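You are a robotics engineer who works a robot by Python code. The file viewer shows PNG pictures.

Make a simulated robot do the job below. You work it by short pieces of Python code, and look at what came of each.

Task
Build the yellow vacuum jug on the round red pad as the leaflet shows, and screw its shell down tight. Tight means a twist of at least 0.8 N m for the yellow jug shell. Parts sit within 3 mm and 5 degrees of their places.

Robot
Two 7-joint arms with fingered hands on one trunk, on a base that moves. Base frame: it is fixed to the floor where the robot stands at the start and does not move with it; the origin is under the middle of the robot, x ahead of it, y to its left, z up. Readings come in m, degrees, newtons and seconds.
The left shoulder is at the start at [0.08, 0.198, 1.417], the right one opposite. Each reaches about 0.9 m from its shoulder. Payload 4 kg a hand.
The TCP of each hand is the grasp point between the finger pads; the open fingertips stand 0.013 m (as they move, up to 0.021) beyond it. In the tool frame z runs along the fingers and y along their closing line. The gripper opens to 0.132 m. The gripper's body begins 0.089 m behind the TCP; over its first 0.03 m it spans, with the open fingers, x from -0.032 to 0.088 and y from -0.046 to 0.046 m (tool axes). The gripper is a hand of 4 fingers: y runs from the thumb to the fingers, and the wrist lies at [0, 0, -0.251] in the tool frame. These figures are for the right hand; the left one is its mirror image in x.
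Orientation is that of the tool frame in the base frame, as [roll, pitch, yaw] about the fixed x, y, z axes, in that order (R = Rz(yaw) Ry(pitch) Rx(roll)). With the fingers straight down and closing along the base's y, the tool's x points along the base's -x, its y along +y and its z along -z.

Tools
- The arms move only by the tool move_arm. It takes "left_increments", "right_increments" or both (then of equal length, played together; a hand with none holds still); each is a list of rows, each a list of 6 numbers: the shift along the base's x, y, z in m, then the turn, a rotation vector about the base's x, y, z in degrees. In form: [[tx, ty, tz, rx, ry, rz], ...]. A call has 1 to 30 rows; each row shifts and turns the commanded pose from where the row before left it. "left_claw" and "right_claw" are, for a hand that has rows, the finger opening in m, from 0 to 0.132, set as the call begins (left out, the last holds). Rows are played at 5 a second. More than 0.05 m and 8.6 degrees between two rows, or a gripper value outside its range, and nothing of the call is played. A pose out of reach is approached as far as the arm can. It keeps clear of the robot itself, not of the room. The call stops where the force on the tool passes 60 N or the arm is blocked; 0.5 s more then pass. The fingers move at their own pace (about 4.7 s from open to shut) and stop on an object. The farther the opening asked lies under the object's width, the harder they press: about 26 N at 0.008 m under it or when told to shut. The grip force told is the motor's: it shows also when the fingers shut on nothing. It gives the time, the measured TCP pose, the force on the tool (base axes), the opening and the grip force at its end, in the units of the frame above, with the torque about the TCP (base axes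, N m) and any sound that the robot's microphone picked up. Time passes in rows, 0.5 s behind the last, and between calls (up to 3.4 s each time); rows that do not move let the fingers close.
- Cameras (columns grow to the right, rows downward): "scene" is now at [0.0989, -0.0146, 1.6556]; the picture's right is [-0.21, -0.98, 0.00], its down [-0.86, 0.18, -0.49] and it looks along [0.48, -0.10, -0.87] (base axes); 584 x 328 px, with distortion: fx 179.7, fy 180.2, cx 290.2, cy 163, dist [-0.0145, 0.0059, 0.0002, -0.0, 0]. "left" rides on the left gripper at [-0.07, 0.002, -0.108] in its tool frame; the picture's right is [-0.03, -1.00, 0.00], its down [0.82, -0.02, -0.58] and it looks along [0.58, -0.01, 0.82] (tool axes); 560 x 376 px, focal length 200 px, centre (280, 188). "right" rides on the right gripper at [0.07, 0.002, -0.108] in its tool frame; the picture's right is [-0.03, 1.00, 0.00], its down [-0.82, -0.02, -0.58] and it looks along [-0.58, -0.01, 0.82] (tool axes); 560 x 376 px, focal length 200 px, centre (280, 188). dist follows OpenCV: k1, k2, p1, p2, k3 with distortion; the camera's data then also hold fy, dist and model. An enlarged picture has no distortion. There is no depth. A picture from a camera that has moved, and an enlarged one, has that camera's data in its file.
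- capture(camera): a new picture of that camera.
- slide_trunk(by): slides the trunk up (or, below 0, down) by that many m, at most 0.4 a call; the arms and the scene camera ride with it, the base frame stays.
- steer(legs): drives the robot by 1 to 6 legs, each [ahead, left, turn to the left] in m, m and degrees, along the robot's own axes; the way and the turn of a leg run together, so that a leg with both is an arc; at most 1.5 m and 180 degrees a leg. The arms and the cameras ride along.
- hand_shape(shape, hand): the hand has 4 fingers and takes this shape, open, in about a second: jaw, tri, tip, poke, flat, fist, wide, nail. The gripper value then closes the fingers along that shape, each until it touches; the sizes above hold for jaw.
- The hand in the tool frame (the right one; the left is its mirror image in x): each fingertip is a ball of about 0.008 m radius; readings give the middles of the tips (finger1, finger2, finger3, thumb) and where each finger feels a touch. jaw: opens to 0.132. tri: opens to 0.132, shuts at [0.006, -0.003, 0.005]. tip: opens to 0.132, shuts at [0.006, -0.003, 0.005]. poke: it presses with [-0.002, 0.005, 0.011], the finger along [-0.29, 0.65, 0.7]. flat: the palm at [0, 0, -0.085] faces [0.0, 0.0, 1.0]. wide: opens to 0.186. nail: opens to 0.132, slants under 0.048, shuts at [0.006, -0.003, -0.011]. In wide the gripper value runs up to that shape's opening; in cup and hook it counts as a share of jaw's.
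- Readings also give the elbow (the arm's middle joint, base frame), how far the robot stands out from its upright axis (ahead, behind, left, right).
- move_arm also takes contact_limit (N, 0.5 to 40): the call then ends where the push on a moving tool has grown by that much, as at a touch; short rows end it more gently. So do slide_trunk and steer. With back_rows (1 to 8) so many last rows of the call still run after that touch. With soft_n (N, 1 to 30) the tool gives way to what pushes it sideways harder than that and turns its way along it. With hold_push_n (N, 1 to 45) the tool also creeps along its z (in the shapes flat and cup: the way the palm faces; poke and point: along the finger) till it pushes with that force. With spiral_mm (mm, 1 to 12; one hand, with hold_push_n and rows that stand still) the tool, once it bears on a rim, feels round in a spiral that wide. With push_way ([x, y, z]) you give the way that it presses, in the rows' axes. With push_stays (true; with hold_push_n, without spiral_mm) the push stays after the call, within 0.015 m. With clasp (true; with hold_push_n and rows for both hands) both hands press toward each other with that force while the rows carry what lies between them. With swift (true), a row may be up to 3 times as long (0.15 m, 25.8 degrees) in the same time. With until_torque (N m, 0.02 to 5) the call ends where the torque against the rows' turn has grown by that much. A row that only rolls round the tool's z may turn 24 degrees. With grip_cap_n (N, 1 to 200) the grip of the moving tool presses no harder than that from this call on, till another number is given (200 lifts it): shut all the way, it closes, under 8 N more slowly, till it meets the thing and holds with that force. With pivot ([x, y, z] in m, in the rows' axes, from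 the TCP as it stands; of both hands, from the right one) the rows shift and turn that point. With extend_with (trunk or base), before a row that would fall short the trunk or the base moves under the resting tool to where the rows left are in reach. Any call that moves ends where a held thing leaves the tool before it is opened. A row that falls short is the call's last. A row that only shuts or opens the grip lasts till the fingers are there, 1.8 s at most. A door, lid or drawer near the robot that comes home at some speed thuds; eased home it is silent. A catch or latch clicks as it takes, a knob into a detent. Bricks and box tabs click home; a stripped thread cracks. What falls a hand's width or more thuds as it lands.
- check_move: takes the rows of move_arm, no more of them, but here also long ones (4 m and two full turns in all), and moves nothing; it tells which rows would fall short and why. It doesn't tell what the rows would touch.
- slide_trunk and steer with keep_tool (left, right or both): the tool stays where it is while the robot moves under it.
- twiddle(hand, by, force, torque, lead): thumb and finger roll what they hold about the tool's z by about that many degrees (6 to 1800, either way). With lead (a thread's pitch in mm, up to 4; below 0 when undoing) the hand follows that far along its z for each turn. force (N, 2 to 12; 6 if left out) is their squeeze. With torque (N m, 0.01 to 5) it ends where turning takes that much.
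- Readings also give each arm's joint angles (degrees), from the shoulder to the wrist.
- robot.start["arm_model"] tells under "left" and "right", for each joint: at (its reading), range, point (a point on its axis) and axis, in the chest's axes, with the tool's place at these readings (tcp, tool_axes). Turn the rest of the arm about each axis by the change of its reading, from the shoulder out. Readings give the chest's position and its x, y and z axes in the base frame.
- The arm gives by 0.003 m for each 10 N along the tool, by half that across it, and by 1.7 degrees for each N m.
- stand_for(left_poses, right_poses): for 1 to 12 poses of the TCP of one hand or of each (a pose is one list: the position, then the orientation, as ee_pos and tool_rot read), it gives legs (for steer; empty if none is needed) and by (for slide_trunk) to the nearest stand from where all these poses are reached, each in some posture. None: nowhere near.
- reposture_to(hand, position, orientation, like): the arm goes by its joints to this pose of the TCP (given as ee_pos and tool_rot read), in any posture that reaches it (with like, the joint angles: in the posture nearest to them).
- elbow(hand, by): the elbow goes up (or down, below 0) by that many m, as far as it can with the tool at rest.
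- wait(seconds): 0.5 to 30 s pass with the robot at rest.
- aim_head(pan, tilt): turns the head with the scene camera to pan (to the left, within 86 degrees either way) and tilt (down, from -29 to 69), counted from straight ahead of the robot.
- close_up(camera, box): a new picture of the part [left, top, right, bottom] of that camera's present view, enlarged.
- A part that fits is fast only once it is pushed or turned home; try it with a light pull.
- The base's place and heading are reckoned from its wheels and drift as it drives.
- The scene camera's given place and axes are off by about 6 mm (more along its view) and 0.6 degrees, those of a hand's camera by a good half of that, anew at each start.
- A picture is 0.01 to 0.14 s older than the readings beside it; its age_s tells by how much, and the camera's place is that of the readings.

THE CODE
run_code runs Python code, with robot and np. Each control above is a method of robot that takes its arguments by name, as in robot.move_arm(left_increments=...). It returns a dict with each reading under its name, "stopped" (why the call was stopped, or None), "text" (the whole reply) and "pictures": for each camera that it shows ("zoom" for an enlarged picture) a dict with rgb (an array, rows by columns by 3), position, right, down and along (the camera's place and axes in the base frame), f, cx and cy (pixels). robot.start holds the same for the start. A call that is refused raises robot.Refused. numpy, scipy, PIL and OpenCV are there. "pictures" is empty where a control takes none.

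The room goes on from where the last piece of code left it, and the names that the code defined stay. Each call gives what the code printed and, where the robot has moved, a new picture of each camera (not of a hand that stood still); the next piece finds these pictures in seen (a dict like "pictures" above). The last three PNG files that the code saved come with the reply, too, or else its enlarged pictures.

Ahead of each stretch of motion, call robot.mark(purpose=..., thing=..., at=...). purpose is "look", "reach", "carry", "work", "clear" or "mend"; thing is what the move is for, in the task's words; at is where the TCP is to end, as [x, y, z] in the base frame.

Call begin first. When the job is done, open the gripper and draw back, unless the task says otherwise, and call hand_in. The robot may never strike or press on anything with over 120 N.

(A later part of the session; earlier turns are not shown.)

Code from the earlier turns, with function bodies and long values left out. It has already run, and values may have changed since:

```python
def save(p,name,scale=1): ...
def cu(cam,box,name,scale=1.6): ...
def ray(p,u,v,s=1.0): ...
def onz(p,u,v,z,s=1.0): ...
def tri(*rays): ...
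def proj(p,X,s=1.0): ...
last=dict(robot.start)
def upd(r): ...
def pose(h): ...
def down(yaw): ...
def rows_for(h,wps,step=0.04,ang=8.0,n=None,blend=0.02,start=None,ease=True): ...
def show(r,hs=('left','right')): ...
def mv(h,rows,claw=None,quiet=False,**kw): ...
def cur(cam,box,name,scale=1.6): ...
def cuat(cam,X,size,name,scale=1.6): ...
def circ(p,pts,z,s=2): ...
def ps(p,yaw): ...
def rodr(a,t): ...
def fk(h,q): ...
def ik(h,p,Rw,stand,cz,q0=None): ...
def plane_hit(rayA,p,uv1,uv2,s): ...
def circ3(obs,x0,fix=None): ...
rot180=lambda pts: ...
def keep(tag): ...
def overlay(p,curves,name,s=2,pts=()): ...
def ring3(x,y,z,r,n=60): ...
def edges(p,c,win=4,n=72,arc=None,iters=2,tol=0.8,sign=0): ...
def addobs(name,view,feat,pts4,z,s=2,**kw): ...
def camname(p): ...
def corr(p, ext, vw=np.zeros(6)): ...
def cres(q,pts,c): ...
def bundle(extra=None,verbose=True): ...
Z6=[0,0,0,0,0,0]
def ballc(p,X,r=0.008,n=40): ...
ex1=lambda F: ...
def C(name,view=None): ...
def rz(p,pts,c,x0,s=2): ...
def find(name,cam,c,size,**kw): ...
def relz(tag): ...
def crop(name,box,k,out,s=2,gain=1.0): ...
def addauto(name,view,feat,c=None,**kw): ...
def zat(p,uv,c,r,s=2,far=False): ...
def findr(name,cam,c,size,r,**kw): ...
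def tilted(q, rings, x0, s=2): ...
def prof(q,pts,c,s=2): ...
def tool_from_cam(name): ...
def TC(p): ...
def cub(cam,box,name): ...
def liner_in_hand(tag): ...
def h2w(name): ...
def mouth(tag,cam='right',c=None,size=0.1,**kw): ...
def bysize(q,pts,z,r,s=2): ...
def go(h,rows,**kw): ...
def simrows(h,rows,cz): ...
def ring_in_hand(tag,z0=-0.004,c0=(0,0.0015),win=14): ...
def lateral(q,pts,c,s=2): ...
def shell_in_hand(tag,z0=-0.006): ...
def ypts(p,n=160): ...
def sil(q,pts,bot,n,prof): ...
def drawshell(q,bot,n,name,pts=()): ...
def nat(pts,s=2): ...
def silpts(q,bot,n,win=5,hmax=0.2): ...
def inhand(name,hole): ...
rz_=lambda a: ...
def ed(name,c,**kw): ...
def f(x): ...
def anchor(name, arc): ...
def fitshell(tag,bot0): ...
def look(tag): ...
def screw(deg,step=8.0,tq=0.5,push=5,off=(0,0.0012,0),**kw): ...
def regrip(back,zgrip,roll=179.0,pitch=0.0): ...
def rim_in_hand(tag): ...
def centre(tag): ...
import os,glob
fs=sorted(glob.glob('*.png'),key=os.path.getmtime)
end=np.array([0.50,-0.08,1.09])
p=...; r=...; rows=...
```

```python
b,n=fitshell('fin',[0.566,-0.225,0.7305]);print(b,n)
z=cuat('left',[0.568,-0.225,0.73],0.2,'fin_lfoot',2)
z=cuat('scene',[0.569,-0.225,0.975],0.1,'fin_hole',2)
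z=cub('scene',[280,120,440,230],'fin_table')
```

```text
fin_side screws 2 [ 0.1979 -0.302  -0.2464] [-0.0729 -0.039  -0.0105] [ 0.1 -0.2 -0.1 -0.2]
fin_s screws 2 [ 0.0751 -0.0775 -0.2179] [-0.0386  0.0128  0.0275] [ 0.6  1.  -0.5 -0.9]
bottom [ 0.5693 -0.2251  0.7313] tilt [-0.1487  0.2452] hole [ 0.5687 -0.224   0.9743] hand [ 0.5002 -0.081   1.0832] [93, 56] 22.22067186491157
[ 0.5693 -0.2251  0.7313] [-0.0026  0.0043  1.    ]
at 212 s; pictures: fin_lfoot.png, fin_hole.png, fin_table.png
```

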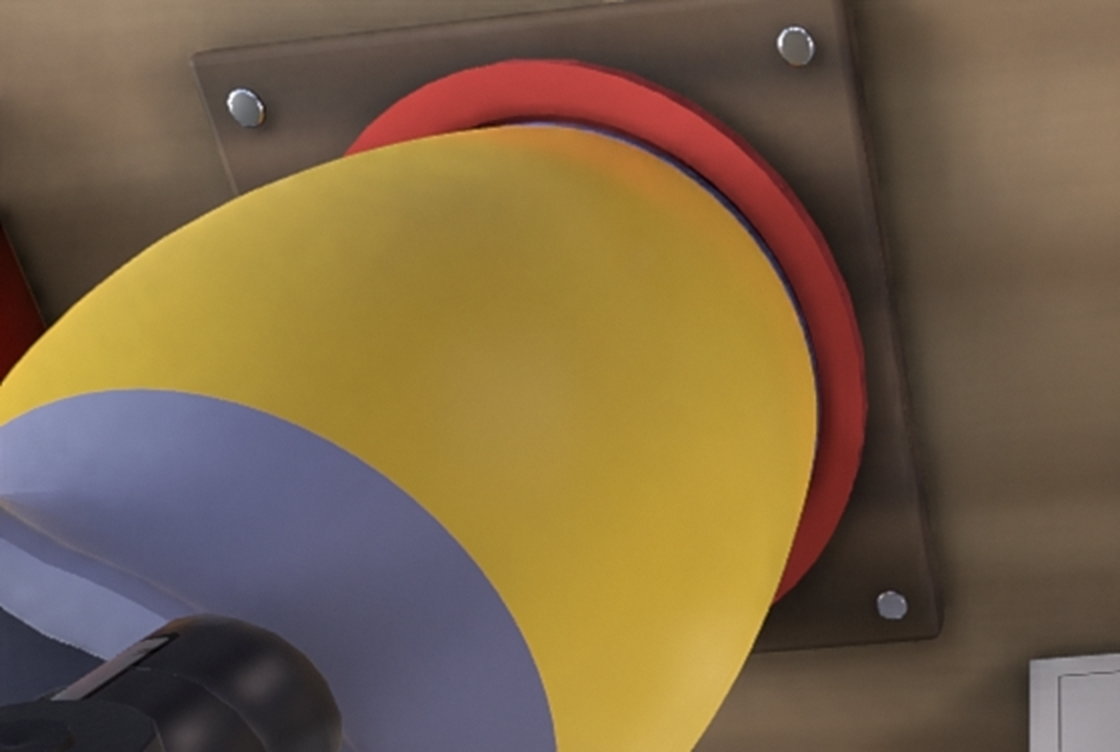

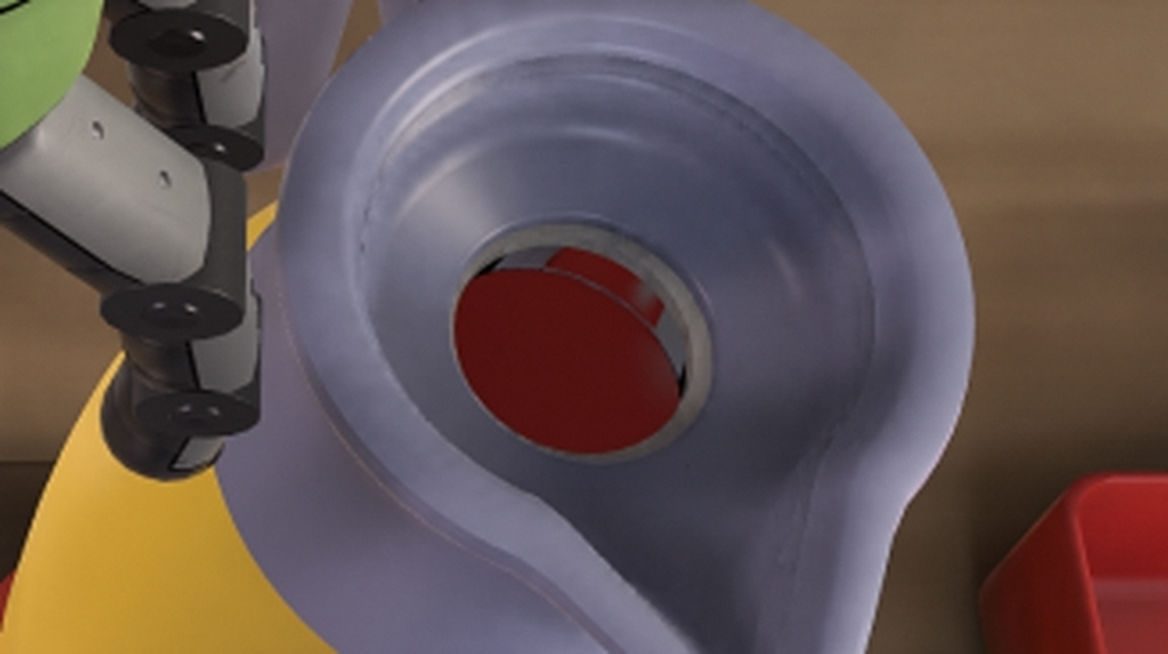

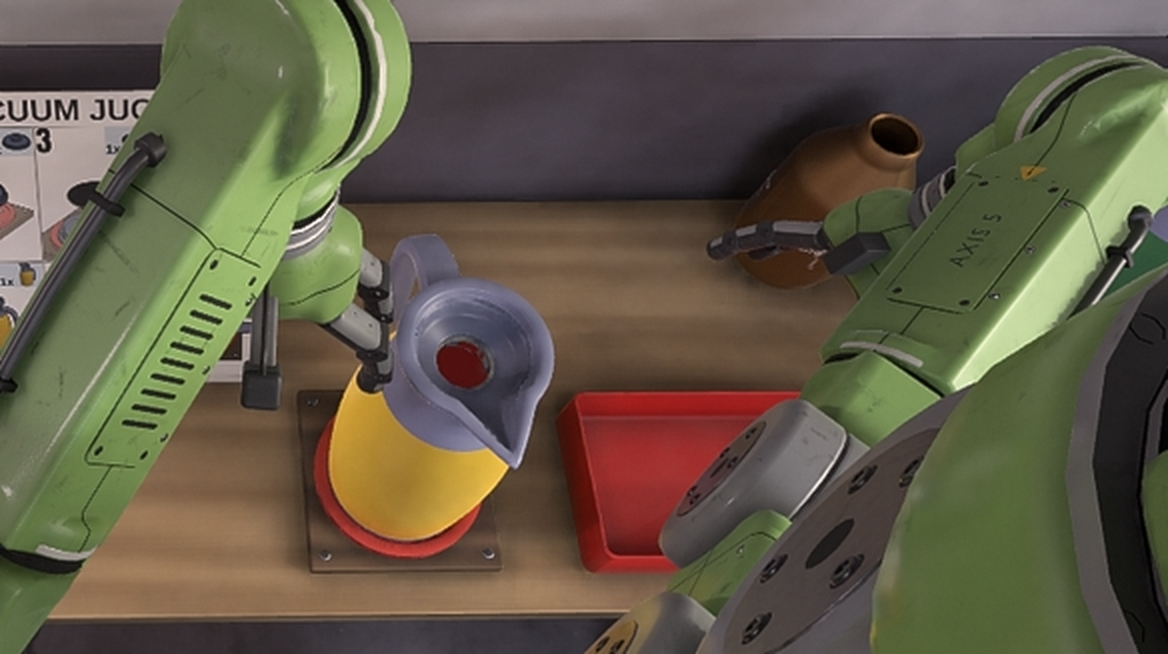

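View /workdir/runs/start0/m_r.png

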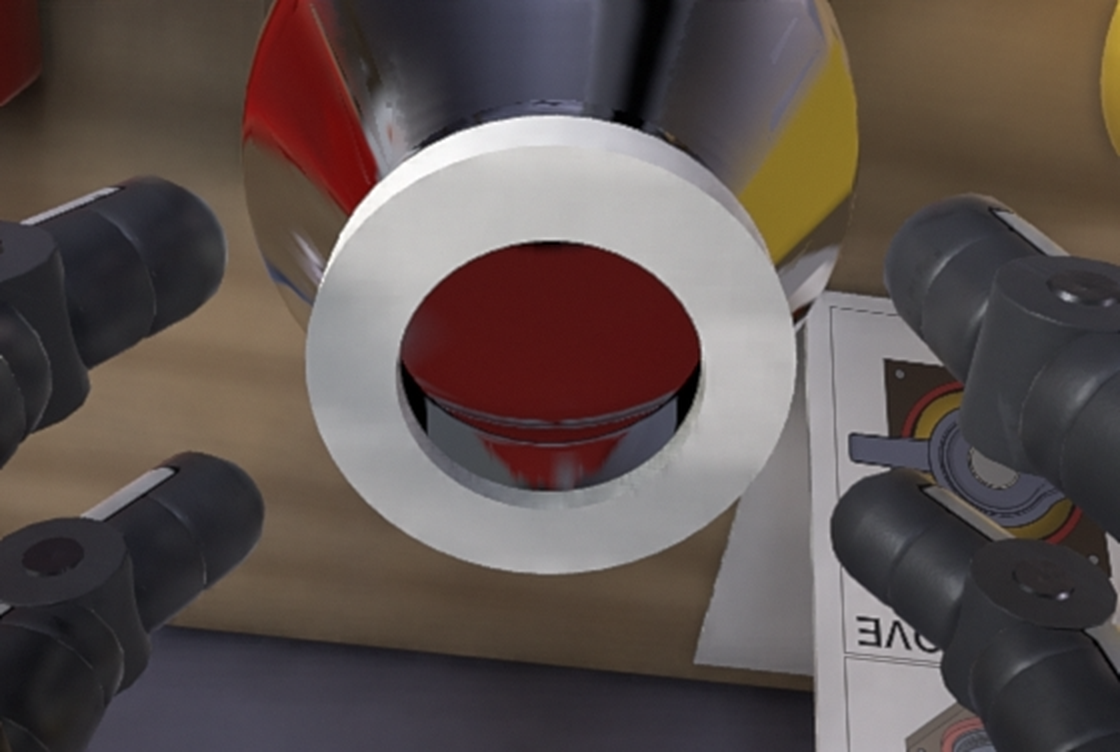

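Request:
hand_in()

```text
Handed in.
```

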